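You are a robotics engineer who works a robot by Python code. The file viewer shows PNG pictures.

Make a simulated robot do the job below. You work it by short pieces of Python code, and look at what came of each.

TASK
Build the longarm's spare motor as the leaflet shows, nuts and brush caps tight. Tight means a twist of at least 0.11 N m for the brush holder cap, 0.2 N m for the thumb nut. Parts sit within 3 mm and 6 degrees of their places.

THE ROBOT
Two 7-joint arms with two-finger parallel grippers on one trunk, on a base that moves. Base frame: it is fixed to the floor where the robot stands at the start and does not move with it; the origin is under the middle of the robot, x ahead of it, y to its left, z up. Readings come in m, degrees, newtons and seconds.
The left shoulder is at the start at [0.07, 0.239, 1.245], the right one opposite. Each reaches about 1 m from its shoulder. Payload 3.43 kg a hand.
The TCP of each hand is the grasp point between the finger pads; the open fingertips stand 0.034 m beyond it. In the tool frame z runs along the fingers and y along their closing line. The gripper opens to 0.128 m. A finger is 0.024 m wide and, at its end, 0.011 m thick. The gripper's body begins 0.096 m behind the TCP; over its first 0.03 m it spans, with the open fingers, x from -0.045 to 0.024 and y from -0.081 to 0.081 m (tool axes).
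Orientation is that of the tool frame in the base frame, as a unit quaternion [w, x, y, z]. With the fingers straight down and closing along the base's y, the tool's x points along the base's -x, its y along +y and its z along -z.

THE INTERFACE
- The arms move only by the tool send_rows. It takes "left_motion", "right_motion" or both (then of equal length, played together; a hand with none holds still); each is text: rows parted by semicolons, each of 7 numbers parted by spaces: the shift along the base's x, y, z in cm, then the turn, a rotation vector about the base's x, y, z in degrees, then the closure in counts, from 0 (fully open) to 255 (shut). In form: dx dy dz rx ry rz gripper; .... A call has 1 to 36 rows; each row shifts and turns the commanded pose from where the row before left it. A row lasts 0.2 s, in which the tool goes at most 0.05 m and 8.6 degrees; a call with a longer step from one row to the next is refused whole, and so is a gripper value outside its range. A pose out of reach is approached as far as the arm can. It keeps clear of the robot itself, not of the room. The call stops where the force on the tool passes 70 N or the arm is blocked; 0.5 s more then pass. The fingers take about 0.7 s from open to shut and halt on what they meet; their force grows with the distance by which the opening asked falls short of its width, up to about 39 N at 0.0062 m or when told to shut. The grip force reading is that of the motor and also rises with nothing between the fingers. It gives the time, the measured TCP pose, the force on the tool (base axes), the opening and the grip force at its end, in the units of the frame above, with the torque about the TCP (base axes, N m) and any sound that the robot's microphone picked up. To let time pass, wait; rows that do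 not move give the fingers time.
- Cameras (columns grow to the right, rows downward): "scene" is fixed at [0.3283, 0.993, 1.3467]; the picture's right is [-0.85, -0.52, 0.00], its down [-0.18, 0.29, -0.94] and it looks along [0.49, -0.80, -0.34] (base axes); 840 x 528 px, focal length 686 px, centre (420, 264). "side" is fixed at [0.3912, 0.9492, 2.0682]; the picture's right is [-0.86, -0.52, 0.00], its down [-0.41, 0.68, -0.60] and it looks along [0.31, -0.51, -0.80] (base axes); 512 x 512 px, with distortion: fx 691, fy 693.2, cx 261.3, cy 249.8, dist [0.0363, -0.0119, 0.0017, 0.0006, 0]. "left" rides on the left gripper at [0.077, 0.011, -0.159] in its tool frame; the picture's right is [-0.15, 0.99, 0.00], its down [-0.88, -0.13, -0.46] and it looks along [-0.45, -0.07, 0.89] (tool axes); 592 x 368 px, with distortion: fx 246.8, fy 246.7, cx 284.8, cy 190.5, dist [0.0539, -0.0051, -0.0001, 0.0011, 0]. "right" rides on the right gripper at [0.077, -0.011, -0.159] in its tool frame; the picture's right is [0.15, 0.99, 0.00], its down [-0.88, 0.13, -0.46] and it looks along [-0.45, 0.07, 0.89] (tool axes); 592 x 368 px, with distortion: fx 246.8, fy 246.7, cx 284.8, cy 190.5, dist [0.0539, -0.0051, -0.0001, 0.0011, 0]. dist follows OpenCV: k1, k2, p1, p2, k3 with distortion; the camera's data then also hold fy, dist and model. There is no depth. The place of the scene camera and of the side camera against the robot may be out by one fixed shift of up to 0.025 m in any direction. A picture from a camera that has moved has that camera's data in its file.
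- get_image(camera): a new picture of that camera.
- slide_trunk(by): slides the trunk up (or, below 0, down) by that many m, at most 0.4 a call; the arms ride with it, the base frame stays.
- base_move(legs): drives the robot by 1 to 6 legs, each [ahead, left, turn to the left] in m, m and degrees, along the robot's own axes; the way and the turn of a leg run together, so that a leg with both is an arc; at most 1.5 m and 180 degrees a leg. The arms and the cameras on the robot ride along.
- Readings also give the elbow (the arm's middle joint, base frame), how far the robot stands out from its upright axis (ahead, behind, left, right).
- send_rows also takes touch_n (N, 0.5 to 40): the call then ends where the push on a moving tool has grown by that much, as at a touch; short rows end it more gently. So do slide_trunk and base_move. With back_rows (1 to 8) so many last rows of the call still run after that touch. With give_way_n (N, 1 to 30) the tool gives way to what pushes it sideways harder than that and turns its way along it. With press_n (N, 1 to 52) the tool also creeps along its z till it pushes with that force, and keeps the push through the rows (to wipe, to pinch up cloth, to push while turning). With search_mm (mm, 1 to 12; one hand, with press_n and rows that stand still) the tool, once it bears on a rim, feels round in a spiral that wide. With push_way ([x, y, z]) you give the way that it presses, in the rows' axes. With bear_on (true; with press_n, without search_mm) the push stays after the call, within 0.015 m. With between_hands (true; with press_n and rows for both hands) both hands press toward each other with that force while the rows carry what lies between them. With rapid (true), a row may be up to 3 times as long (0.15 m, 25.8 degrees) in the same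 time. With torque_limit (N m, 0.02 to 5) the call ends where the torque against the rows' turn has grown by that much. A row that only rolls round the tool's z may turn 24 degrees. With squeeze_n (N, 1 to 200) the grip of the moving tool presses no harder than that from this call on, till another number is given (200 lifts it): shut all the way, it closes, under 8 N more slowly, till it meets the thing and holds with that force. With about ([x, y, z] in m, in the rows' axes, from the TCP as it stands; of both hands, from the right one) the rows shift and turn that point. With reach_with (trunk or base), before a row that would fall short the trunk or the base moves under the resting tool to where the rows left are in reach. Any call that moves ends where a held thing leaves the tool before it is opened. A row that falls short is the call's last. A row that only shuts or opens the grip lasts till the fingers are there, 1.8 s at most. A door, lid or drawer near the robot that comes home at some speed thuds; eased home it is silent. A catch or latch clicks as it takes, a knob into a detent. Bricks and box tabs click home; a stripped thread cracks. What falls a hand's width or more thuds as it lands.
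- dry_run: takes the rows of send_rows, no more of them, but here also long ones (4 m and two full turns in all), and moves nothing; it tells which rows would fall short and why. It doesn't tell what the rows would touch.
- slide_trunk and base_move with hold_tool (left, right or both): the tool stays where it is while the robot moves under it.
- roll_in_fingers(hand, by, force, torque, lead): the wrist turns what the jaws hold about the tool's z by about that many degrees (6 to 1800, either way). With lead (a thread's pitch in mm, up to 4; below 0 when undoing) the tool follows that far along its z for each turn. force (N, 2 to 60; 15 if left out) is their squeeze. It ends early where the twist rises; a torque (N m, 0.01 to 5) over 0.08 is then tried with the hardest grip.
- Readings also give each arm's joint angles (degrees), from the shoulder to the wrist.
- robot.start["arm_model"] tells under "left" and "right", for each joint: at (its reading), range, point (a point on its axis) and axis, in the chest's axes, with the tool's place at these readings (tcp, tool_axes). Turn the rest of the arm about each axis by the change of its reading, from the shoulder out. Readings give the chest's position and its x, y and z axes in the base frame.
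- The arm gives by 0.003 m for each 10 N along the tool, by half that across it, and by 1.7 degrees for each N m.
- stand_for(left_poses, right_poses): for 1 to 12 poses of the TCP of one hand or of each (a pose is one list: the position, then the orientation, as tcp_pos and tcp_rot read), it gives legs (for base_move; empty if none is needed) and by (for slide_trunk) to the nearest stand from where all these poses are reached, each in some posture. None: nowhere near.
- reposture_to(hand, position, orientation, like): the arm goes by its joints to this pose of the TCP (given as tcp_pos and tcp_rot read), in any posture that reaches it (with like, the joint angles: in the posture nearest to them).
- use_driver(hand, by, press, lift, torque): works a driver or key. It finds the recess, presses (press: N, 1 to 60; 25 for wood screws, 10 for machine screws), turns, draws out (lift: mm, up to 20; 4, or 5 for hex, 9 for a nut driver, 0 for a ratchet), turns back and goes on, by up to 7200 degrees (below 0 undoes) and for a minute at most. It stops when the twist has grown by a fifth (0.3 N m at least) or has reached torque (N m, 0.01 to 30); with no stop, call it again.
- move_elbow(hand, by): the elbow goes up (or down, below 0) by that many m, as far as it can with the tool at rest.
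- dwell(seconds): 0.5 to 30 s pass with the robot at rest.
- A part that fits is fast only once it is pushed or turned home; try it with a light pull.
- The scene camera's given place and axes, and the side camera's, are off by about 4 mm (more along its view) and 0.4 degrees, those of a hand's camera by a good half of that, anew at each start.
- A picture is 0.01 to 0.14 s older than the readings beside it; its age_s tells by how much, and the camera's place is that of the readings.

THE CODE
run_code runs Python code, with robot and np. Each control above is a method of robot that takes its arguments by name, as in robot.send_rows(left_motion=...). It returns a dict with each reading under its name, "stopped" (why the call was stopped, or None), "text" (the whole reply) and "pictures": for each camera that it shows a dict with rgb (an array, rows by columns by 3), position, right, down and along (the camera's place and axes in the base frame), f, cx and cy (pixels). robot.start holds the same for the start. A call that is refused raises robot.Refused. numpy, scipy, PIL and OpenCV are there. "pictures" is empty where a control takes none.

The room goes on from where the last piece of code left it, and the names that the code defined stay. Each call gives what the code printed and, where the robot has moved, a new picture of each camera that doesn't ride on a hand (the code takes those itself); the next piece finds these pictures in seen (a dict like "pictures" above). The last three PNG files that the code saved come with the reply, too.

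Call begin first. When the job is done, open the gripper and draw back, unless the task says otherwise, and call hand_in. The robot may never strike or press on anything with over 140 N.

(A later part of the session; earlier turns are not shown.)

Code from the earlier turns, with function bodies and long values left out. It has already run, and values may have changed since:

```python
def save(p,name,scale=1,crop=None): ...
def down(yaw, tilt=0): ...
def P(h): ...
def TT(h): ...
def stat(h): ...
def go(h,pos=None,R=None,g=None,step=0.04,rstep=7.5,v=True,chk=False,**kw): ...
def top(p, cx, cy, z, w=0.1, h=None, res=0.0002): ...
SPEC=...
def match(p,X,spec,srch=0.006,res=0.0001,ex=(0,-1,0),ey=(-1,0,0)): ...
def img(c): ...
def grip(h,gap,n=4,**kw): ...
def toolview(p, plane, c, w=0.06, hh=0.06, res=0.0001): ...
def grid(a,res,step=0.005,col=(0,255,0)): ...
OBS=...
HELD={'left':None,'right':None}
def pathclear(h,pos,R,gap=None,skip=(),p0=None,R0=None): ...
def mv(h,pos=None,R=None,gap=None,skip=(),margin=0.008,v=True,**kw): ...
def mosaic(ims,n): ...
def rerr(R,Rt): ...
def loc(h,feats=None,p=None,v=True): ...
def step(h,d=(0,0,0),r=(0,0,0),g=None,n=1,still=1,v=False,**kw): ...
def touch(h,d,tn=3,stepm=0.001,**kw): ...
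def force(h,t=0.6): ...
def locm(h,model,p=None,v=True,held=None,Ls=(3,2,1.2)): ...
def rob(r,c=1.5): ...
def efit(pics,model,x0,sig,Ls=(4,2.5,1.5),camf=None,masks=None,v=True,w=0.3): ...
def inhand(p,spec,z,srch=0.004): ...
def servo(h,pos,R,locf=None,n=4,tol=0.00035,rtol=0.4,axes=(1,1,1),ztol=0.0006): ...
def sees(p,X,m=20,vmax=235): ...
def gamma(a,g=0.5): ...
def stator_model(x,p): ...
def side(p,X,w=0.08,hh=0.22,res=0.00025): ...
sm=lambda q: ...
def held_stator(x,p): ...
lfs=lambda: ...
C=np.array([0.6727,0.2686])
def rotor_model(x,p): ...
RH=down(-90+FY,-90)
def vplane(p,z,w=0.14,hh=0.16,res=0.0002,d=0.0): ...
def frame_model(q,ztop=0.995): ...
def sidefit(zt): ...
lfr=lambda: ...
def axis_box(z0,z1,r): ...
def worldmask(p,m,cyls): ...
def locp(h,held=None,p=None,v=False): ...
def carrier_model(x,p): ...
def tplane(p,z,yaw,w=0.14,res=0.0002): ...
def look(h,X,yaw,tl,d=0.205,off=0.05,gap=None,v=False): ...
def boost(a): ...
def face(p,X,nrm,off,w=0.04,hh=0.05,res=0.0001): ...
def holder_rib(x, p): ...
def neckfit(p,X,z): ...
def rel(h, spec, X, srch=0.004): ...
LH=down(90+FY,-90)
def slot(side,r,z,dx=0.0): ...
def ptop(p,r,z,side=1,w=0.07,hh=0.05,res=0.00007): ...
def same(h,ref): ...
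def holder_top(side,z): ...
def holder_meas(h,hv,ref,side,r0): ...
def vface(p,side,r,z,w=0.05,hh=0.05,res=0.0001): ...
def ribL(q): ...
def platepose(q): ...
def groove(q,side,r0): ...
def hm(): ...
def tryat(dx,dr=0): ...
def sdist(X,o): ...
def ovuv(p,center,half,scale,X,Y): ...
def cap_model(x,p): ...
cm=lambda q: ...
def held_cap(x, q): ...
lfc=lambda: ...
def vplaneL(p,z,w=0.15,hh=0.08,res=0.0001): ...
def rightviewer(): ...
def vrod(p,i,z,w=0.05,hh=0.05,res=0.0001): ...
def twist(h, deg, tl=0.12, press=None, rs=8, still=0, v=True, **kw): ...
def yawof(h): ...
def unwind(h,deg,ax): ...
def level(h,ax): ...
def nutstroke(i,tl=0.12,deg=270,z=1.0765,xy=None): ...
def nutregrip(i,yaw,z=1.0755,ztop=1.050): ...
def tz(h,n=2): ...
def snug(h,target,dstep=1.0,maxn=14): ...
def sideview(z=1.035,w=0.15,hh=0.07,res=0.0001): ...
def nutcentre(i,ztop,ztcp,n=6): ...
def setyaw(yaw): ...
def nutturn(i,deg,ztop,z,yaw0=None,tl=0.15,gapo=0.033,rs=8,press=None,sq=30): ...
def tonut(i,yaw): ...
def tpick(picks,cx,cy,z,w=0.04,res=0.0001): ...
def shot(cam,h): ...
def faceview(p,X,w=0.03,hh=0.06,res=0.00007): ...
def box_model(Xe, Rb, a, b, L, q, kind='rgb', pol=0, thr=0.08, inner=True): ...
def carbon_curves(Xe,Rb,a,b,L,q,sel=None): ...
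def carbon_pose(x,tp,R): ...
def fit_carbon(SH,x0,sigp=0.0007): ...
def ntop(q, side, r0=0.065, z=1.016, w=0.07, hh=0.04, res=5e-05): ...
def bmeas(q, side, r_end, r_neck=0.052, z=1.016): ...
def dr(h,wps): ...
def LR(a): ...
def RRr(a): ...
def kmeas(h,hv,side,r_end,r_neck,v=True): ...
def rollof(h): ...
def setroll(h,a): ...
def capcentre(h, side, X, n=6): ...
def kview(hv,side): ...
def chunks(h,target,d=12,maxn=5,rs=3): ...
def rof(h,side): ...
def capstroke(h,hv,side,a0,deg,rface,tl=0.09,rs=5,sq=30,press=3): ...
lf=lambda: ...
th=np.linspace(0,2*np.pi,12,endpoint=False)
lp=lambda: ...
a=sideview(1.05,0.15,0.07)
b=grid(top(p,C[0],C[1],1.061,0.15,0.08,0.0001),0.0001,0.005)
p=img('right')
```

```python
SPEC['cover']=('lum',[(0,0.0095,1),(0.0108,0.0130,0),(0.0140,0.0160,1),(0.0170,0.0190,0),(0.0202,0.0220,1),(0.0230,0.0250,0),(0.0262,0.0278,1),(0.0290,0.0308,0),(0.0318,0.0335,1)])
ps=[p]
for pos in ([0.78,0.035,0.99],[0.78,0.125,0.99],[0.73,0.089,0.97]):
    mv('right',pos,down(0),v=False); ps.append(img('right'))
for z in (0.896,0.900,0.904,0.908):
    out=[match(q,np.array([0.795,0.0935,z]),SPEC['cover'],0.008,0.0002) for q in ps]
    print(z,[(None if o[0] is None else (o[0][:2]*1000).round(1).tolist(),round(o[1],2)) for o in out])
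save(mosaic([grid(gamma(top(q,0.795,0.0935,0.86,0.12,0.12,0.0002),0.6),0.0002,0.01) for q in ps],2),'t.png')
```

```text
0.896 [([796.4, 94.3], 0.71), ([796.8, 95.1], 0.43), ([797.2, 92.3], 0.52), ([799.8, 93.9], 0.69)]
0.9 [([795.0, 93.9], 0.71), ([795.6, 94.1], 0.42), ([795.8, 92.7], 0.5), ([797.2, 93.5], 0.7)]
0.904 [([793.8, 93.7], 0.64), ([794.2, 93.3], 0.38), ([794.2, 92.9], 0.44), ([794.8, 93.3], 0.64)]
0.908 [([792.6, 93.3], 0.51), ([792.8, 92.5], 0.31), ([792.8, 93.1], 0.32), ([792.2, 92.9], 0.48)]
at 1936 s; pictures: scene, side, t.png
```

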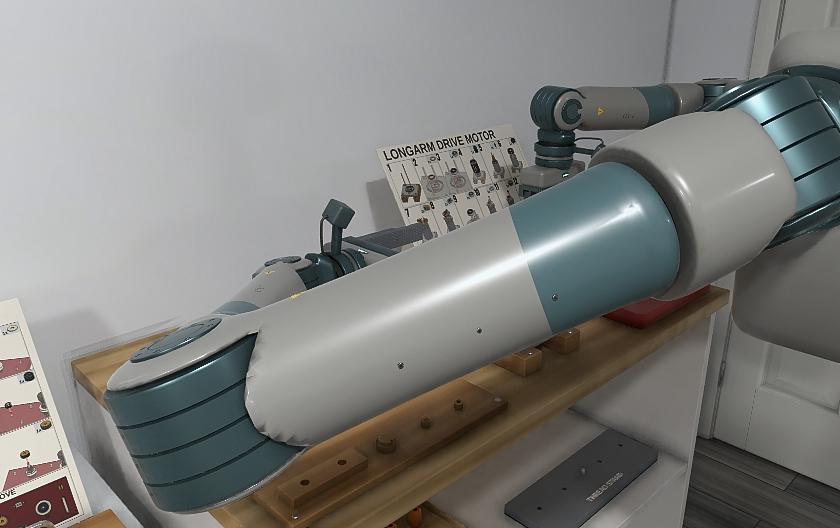

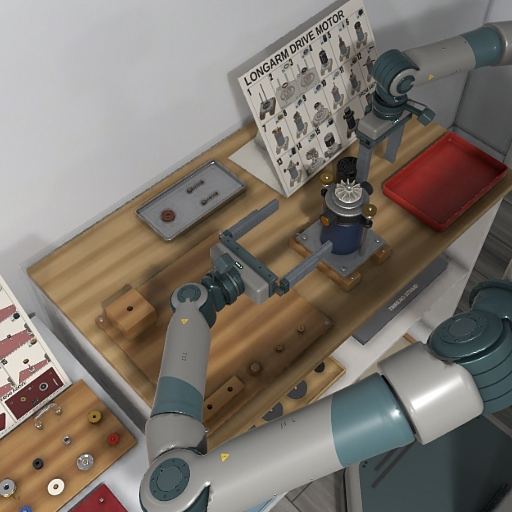

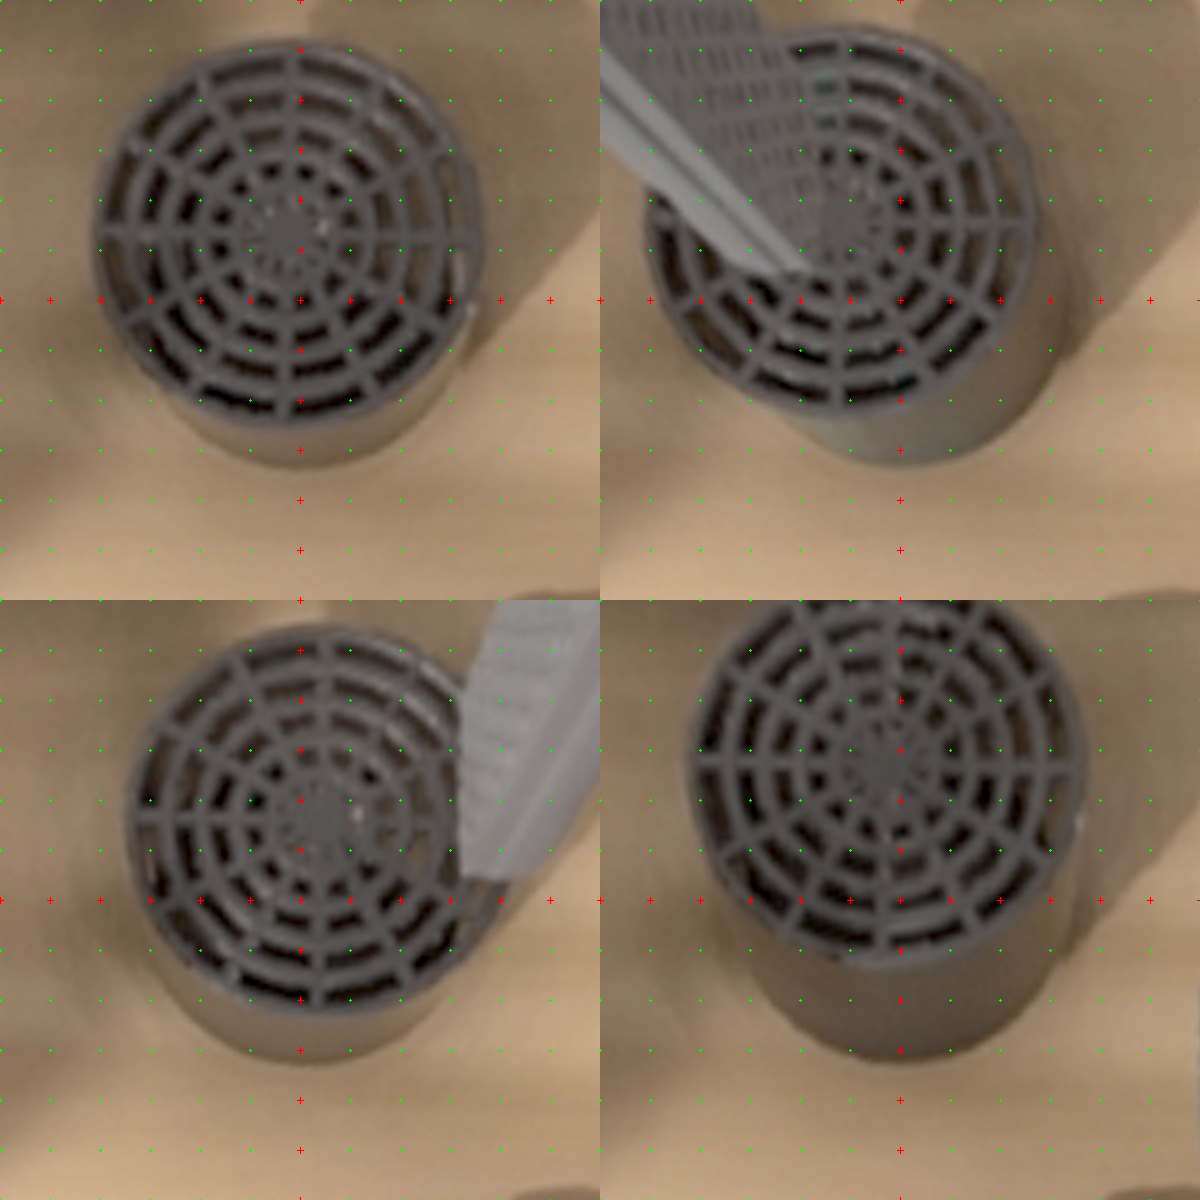

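```python
SPEC['cover']=('lum',[(a*0.978,b*0.978,c) for a,b,c in SPEC['cover'][1]])
CX=np.array([0.7945,0.0933,0.904]); OBS['cover']=('c',CX[0],CX[1],0.034,0.905)
Rc=down(-1)
mv('right',[CX[0],CX[1],0.96],Rc,gap=0.095)
lc=lambda: rel('right','cover',CX)
p=servo('right',[CX[0],CX[1],0.955],Rc,lc,n=2,tol=0.001,ztol=0.002)
mv('right',P('right')+[0,0,-0.04],Rc,skip=('cover',))
p=servo('right',[CX[0],CX[1],0.907],Rc,lc,n=5)
stat('right')
save(grid(gamma(toolview(p,'z',[0,0,0.003],0.12,0.1,0.0001),0.6),0.0001,0.005),'t.png')
```

```text
right t 1936.6 pos [0.793  0.0954 0.9628] z [-0.011 -0.005 -1.   ] y [ 0.018  1.    -0.006] F [-0.3 -0.3 -0.1] T [ 0.02  0.   -0.01] gap 0.0945 gf 0.1 stop None
 servo 0 err mm [ 2.51 -1.39 -7.19] deg [ 0.31 -0.66  0.  ]
 servo 1 err mm [-0.81  0.27  0.46] deg [ 0.09 -0.23 -0.07]
right t 1938.1 pos [0.7946 0.0925 0.9138] z [ 0.006 -0.003 -1.   ] y [ 0.016  1.    -0.003] F [-0.5  0.2  0. ] T [-0.01 -0.    0.01] gap 0.0945 gf 0.0 stop None
 servo 0 err mm [-1.11  0.06 -6.89] deg [ 0.12  0.36 -0.04]
 servo 3 err mm [-0.16  0.26  0.57] deg [-0.24 -0.06 -0.04]
right t 1940.3 pos [0.7944 0.0924 0.906 ] z [-0.     0.004 -1.   ] y [0.016 1.    0.004] F [ 0.1  0.1 -0.2] T [-0.03  0.02  0.  ] gap 0.0945 gf 0.1 stop None
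at 1940 s; pictures: scene, side, t.png
```

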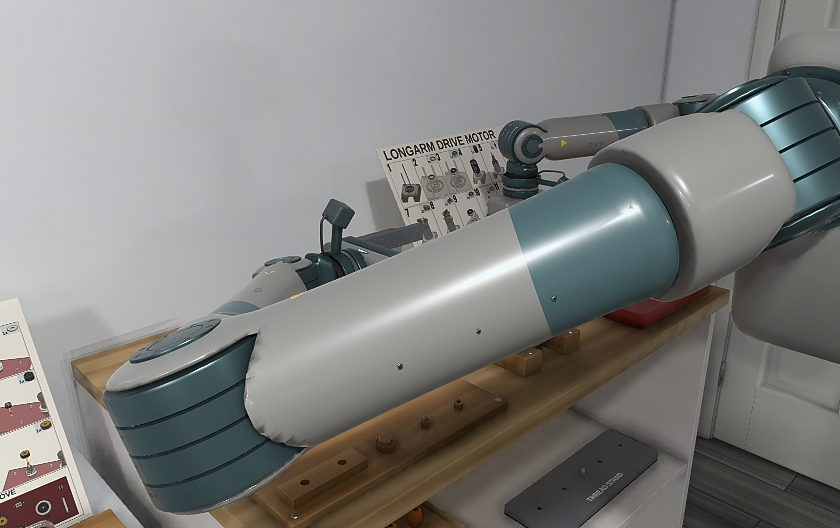

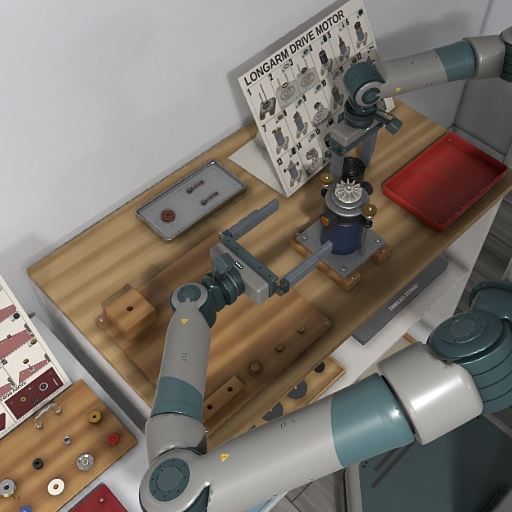

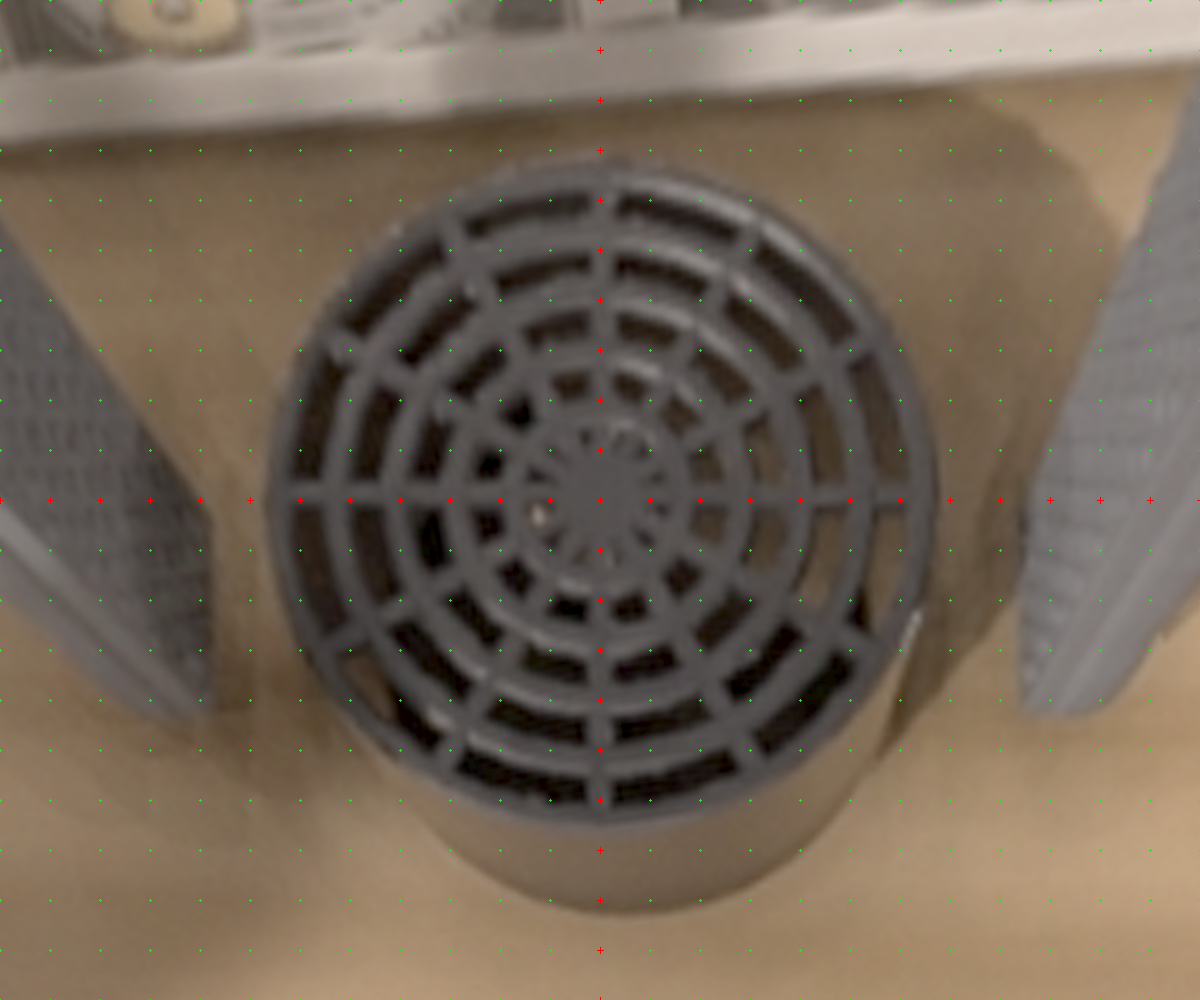

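```python
grip('right',0.074,n=3,squeeze_n=20)
grip('right',0,n=7,squeeze_n=20); stat('right')
p=img('right'); o=inhand(p,SPEC['cover'],0.003)
OBS.pop('cover')
go('right',P('right')+[-0.002,0,0.03],Rc,step=0.01)
p=img('right'); o=inhand(p,SPEC['cover'],0.003)
HELD['right']=np.array([[0.0335*np.cos(t),0.0335*np.sin(t),z] for t in th for z in (0.003,0.047)])
mv('right',[0.76,0.093,1.05],Rc)
mv('right',[0.70,0.12,1.15],Rc)
mv('right',[C[0],C[1],1.15],Rc)
mv('left',slot(1,0.105,1.045),LH)
CB=[(-0.037,0.037,-0.037,0.037,0.0,0.05)]
p=locp('right',held=CB,v=True); o=inhand(p,SPEC['cover'],0.003)
save(gamma(p['rgb'],0.7),'r.png',2)
q=img('left'); save(gamma(q['rgb'],0.7),'l.png',2)
```

```text
right t 1944.1 pos [0.794  0.0924 0.9064] z [-0.002  0.002 -1.   ] y [0.014 1.    0.002] F [-1.2 -0.3 -0.7] T [0.01 0.   0.01] gap 0.0671 gf 17.9 stop None
in hand [-0.1  0.6  3. ] 0.64
right t 1945.4 pos [0.792  0.0931 0.9361] z [ 0.002 -0.004 -1.   ] y [ 0.024  1.    -0.004] F [-0.1  0.1  0.2] T [0.02 0.   0.  ] gap 0.0671 gf 18.6 stop None
in hand [-0.4  2.7  3. ] 0.27
right t 1946.6 pos [0.7595 0.0924 1.0494] z [ 0.002  0.004 -1.   ] y [0.012 1.    0.004] F [-0.2  1.1 -0.3] T [0.03 0.03 0.01] gap 0.0671 gf 18.1 stop None
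right t 1947.9 pos [0.7003 0.1207 1.1512] z [-0.002 -0.002 -1.   ] y [ 0.02   1.    -0.002] F [ 0.3  0.6 -1.3] T [-0.   -0.02 -0.03] gap 0.0671 gf 19.0 stop None
right t 1949.3 pos [0.6716 0.2698 1.1504] z [ 0.002  0.002 -1.   ] y [0.012 1.    0.002] F [ 0.8  0.3 -1. ] T [ 0.   -0.02 -0.01] gap 0.0671 gf 17.8 stop None
left t 1951.2 pos [0.6744 0.3707 1.0456] z [-0.011 -1.     0.002] y [-1.     0.011 -0.005] F [ 0.  -0.1 -0.3] T [-0.02  0.   -0.01] gap 0.1279 gf 0.0 stop None
locp corr [ 0.7  0.5 -0.2] [ 0.03 -0.06 -0.04] tp [0.6721 0.2696 1.1503]
in hand [-3.6 -1.7  3. ] 0.21
at 1951 s; pictures: scene, side, r.png, l.png
```

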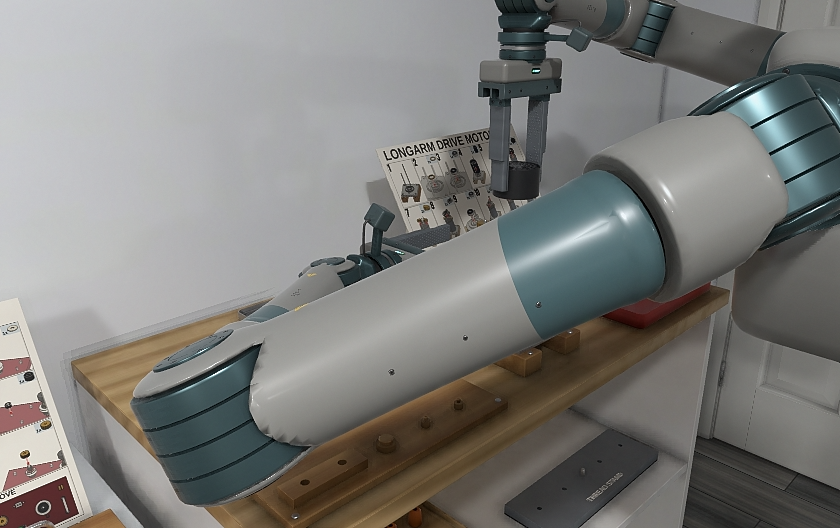

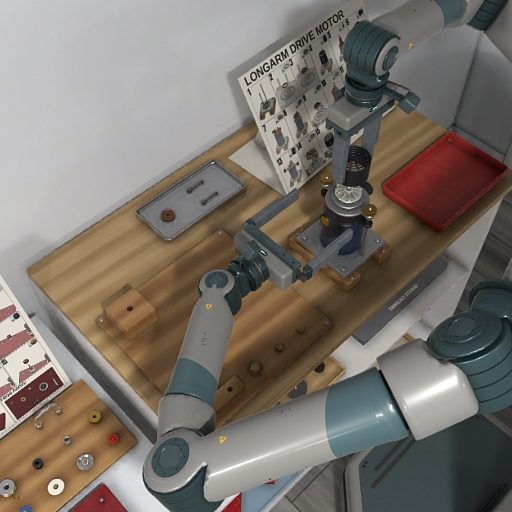

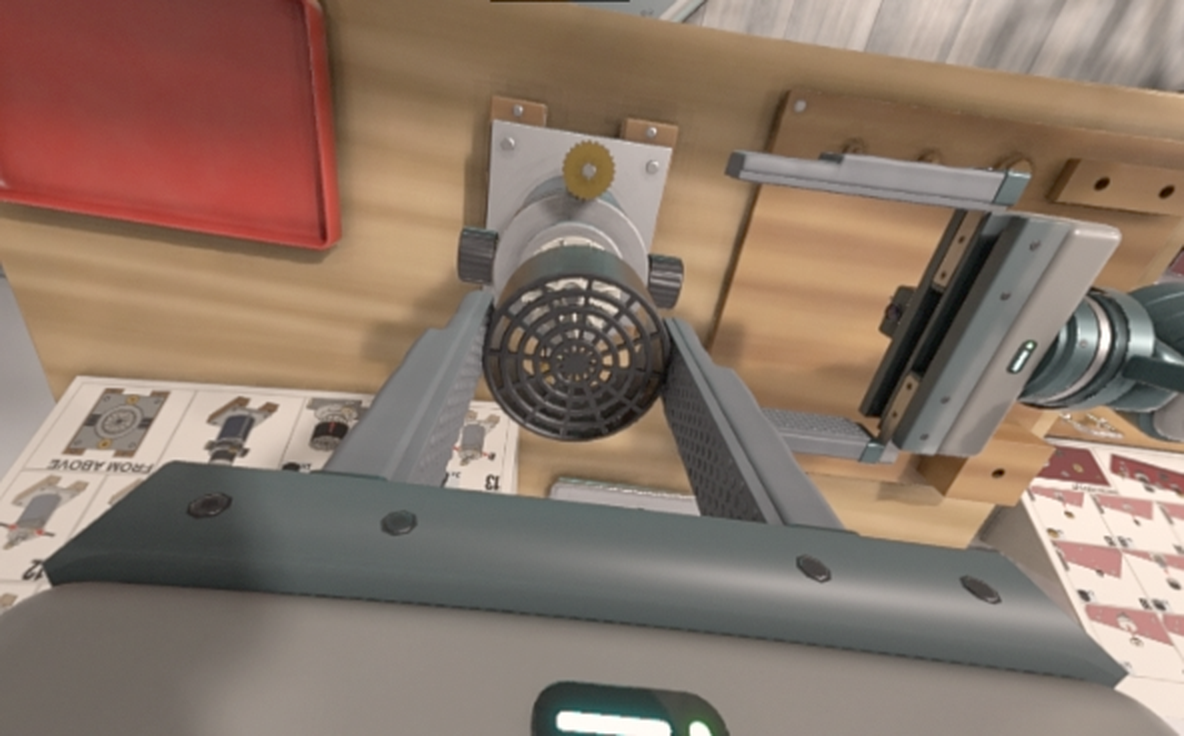

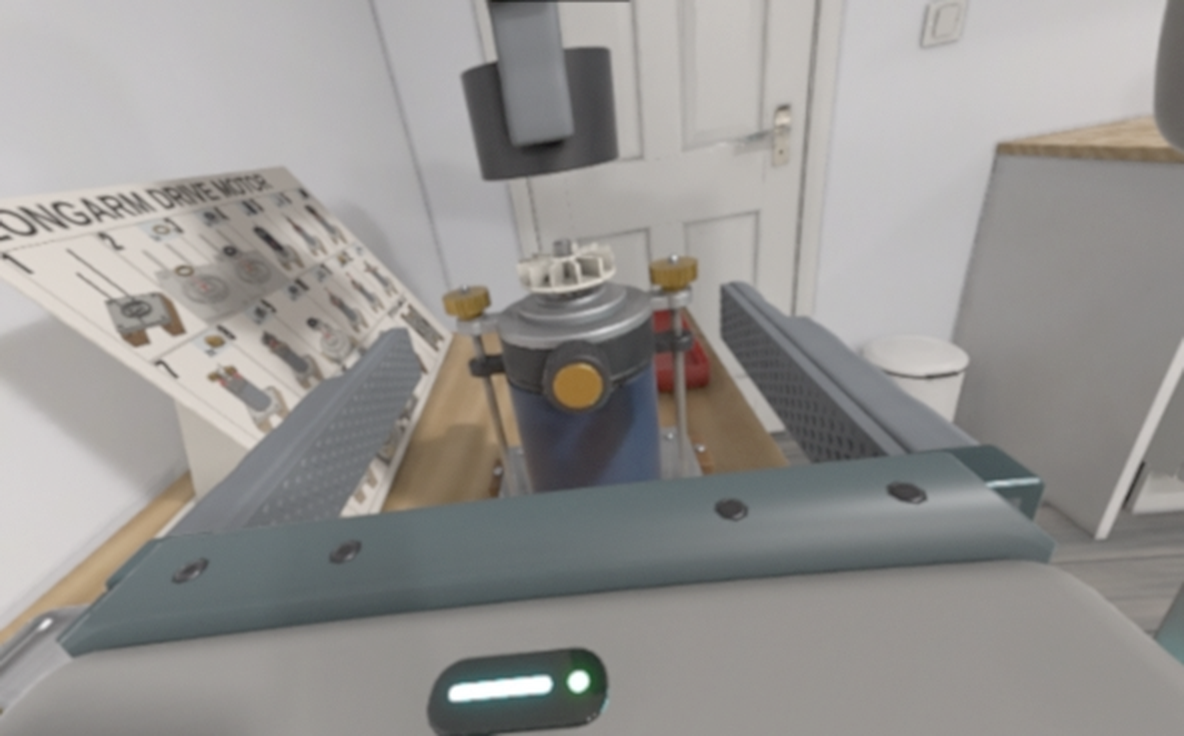

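```python
lp=lambda: locp('right',held=CB)
def lview(z=1.06,w=0.15,hh=0.11,res=0.0001):
    ql=locm('left',frame_model,v=False); return grid(gamma(vplane(ql,z,w,hh,res),0.7),res,0.01)
go('right',P('right')+[0.0005,-0.001,-0.024],Rc,step=0.01)
p=servo('right',[C[0],C[1]-0.0004,1.122],Rc,lp,n=4)
save(grid(gamma(toolview(p,'z',[0,0,0.003],0.12,0.11,0.0001),0.6),0.0001,0.005),'t.png')
save(lview(1.075),'sv.png')
```

```text
right t 1952.3 pos [0.6734 0.2668 1.1264] z [ 0.004 -0.002 -1.   ] y [ 0.022  1.    -0.001] F [ 0.1  0.4 -0.2] T [-0.01  0.01 -0.03] gap 0.0671 gf 18.6 stop None
 servo 0 err mm [-0.24 -0.19 -3.73] deg [0.04 0.26 0.33]
 servo 4 err mm [0.19 0.36 0.84] deg [-0.02 -0.05 -0.03]
at 1955 s; pictures: scene, side, t.png, sv.png
```

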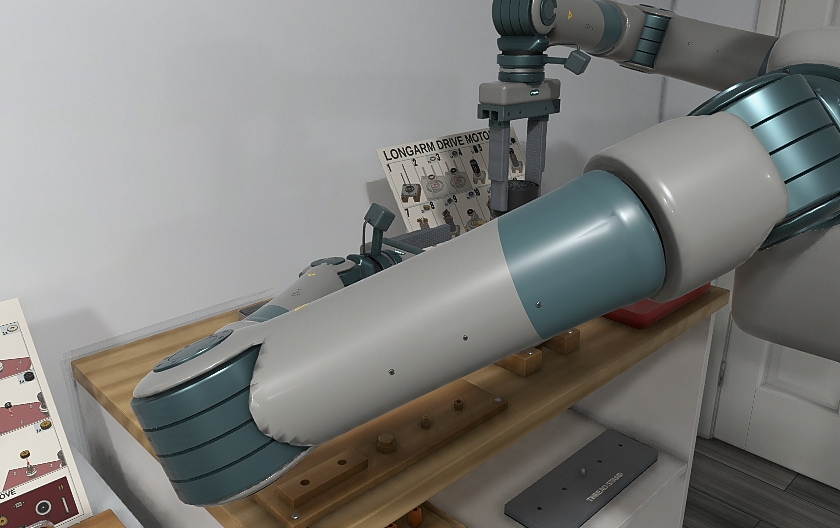

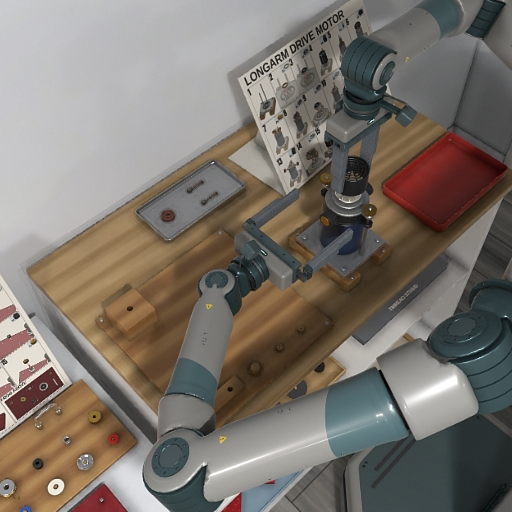

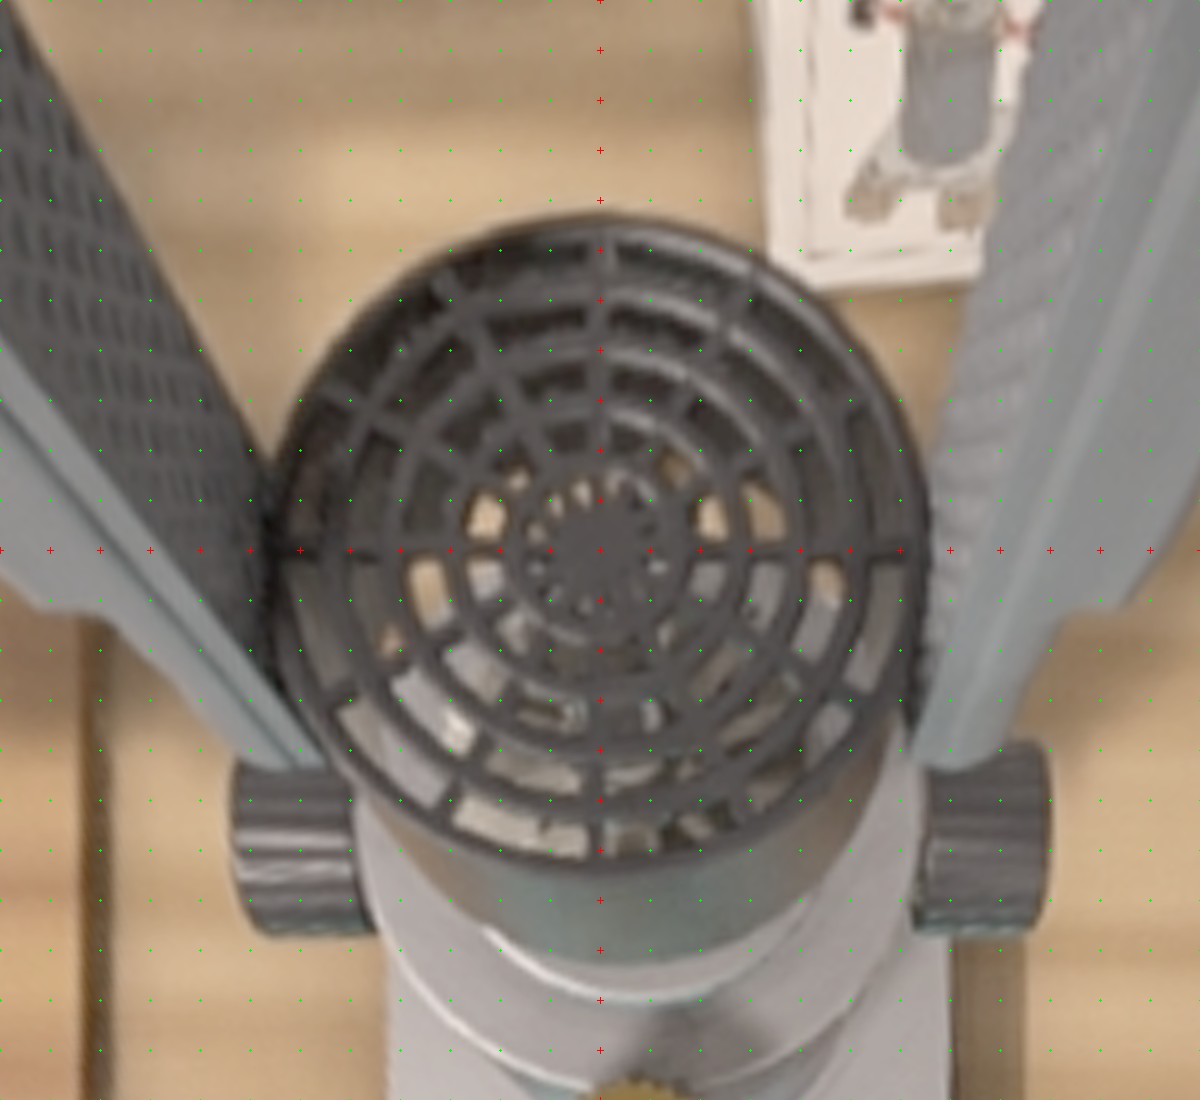

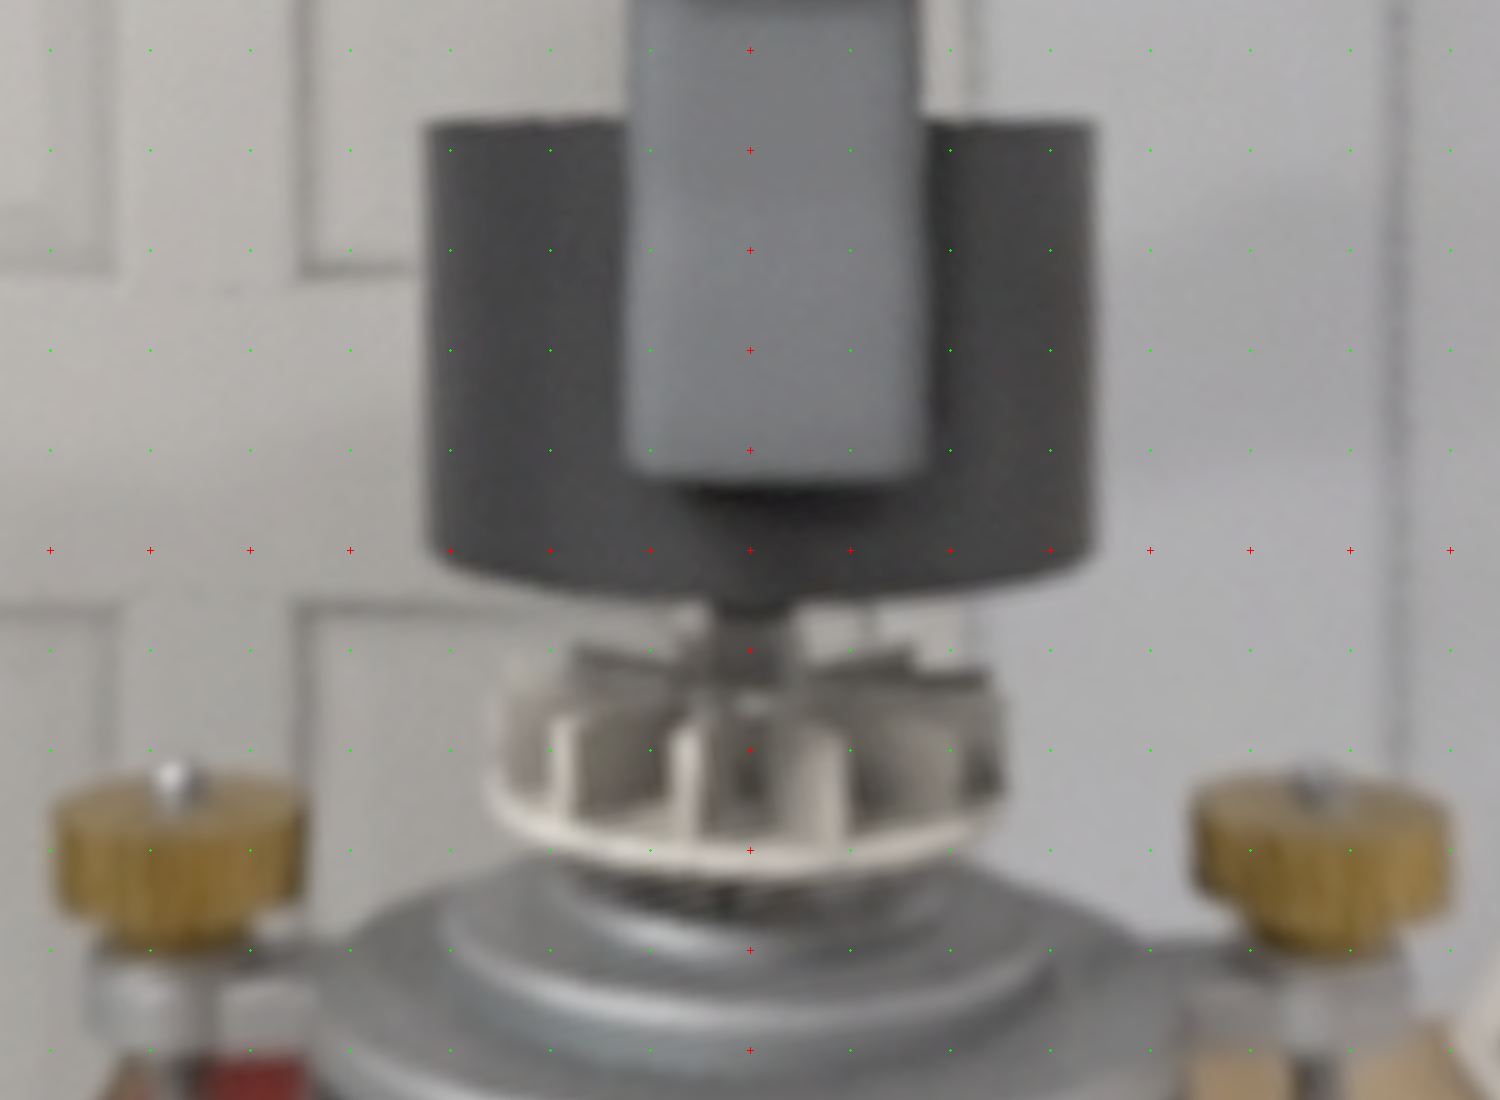

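```python
touch('right',[-0.0014,0.0003,-0.0325],5,stepm=0.002)
p=lp(); print(p['tp'])
save(grid(gamma(top(p,C[0],C[1],1.040,0.14,0.11,0.0001),0.7),0.0001,0.005),'t.png')
save(lview(1.055,0.15,0.08),'sv.png')
```

```text
right t 1959.2 pos [0.6712 0.266  1.089 ] z [ 0.  0. -1.] y [0.016 1.    0.   ] F [-0.4  0.6  0.4] T [0.01 0.01 0.03] gap 0.0671 gf 18.3 stop None
[0.6708 0.2672 1.0891]
at 1959 s; pictures: scene, side, t.png, sv.png
```

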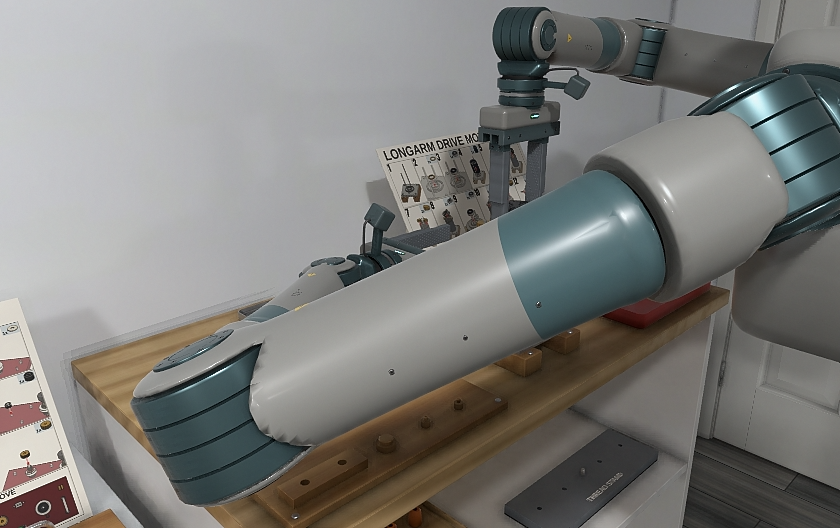

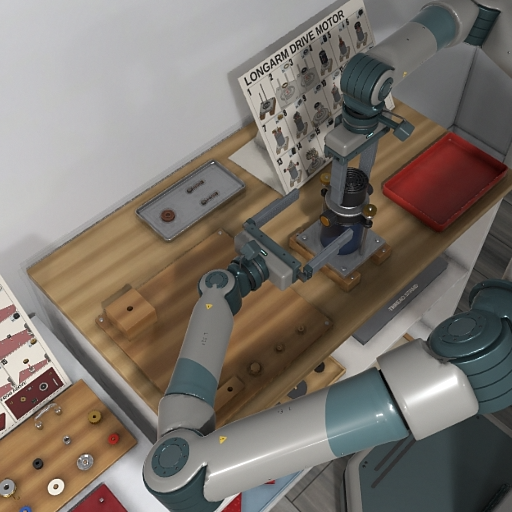

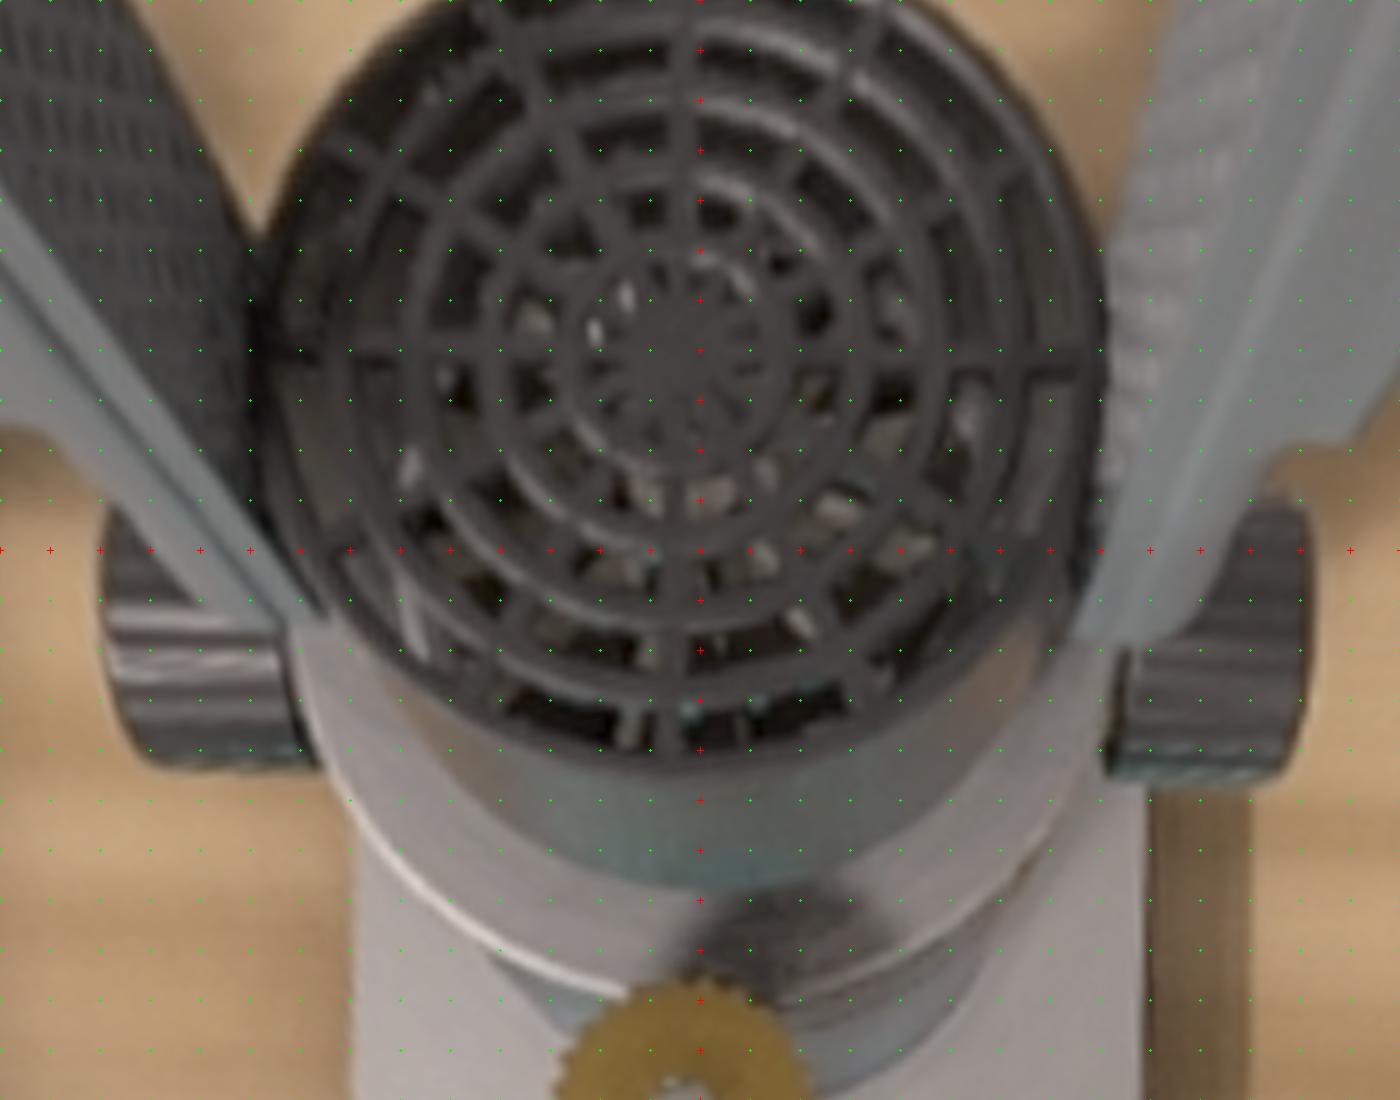

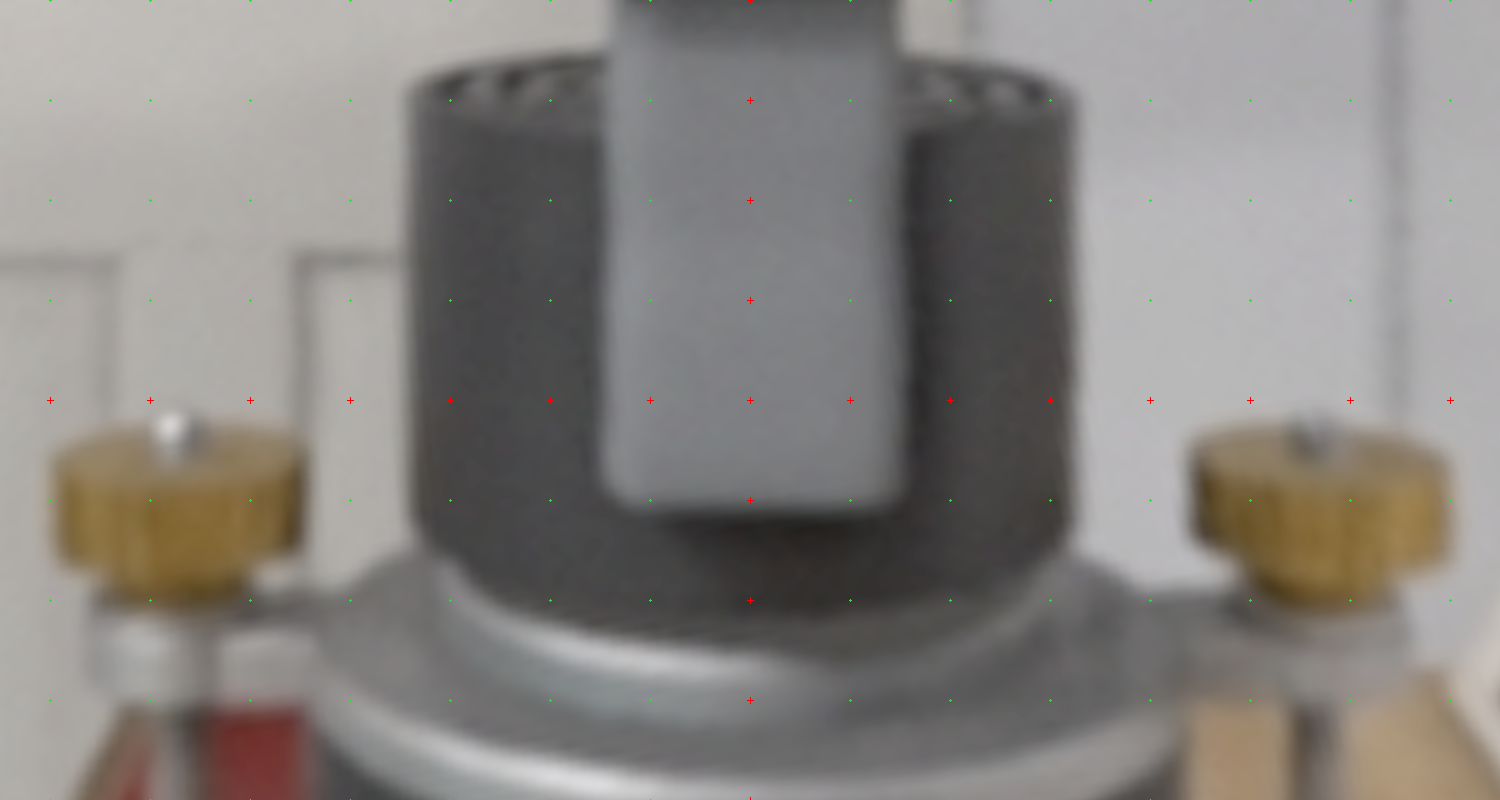

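```python
p=servo('right',[0.6711,0.2683,1.087],Rc,lp,n=4,ztol=0.001)
touch('right',[0,0,-0.011],5,stepm=0.0007)
p=lp(); print(p['tp'],force('right'))
save(grid(gamma(top(p,C[0],C[1],1.036,0.14,0.11,0.0001),0.7),0.0001,0.005),'t.png')
save(lview(1.055,0.15,0.08),'sv.png')
```

```text
servo 0 err mm [ 0.28  1.08 -2.14] deg [-0.02 -0.06 -0.04]
 servo 4 err mm [-0.55  0.29  0.45] deg [ 0.03 -0.06 -0.05]
   >> heard: snap
   >> stopped in row 15 (right hand): the force on the tool changed by as much as was asked; the commanded pose now lies on the row's line, as far along as the tool got
right t 1965.4 pos [0.6722 0.2676 1.0797] z [-0.002  0.002 -1.   ] y [0.016 1.    0.002] F [ 1.7  0.8 -0.3] T [ 0.05 -0.03  0.  ] gap 0.0671 gf 18.7 stop stopped in row 15 (right hand): the force on the tool changed by as much as was asked; the commanded pose now lies on the row's line, as far along as the tool got
[0.6717 0.2682 1.079 ] (array([ 2.6924,  0.3621, -0.8   ]), array([-0.0073, -0.0121,  0.    ]))
at 1966 s; pictures: scene, side, t.png, sv.png
```

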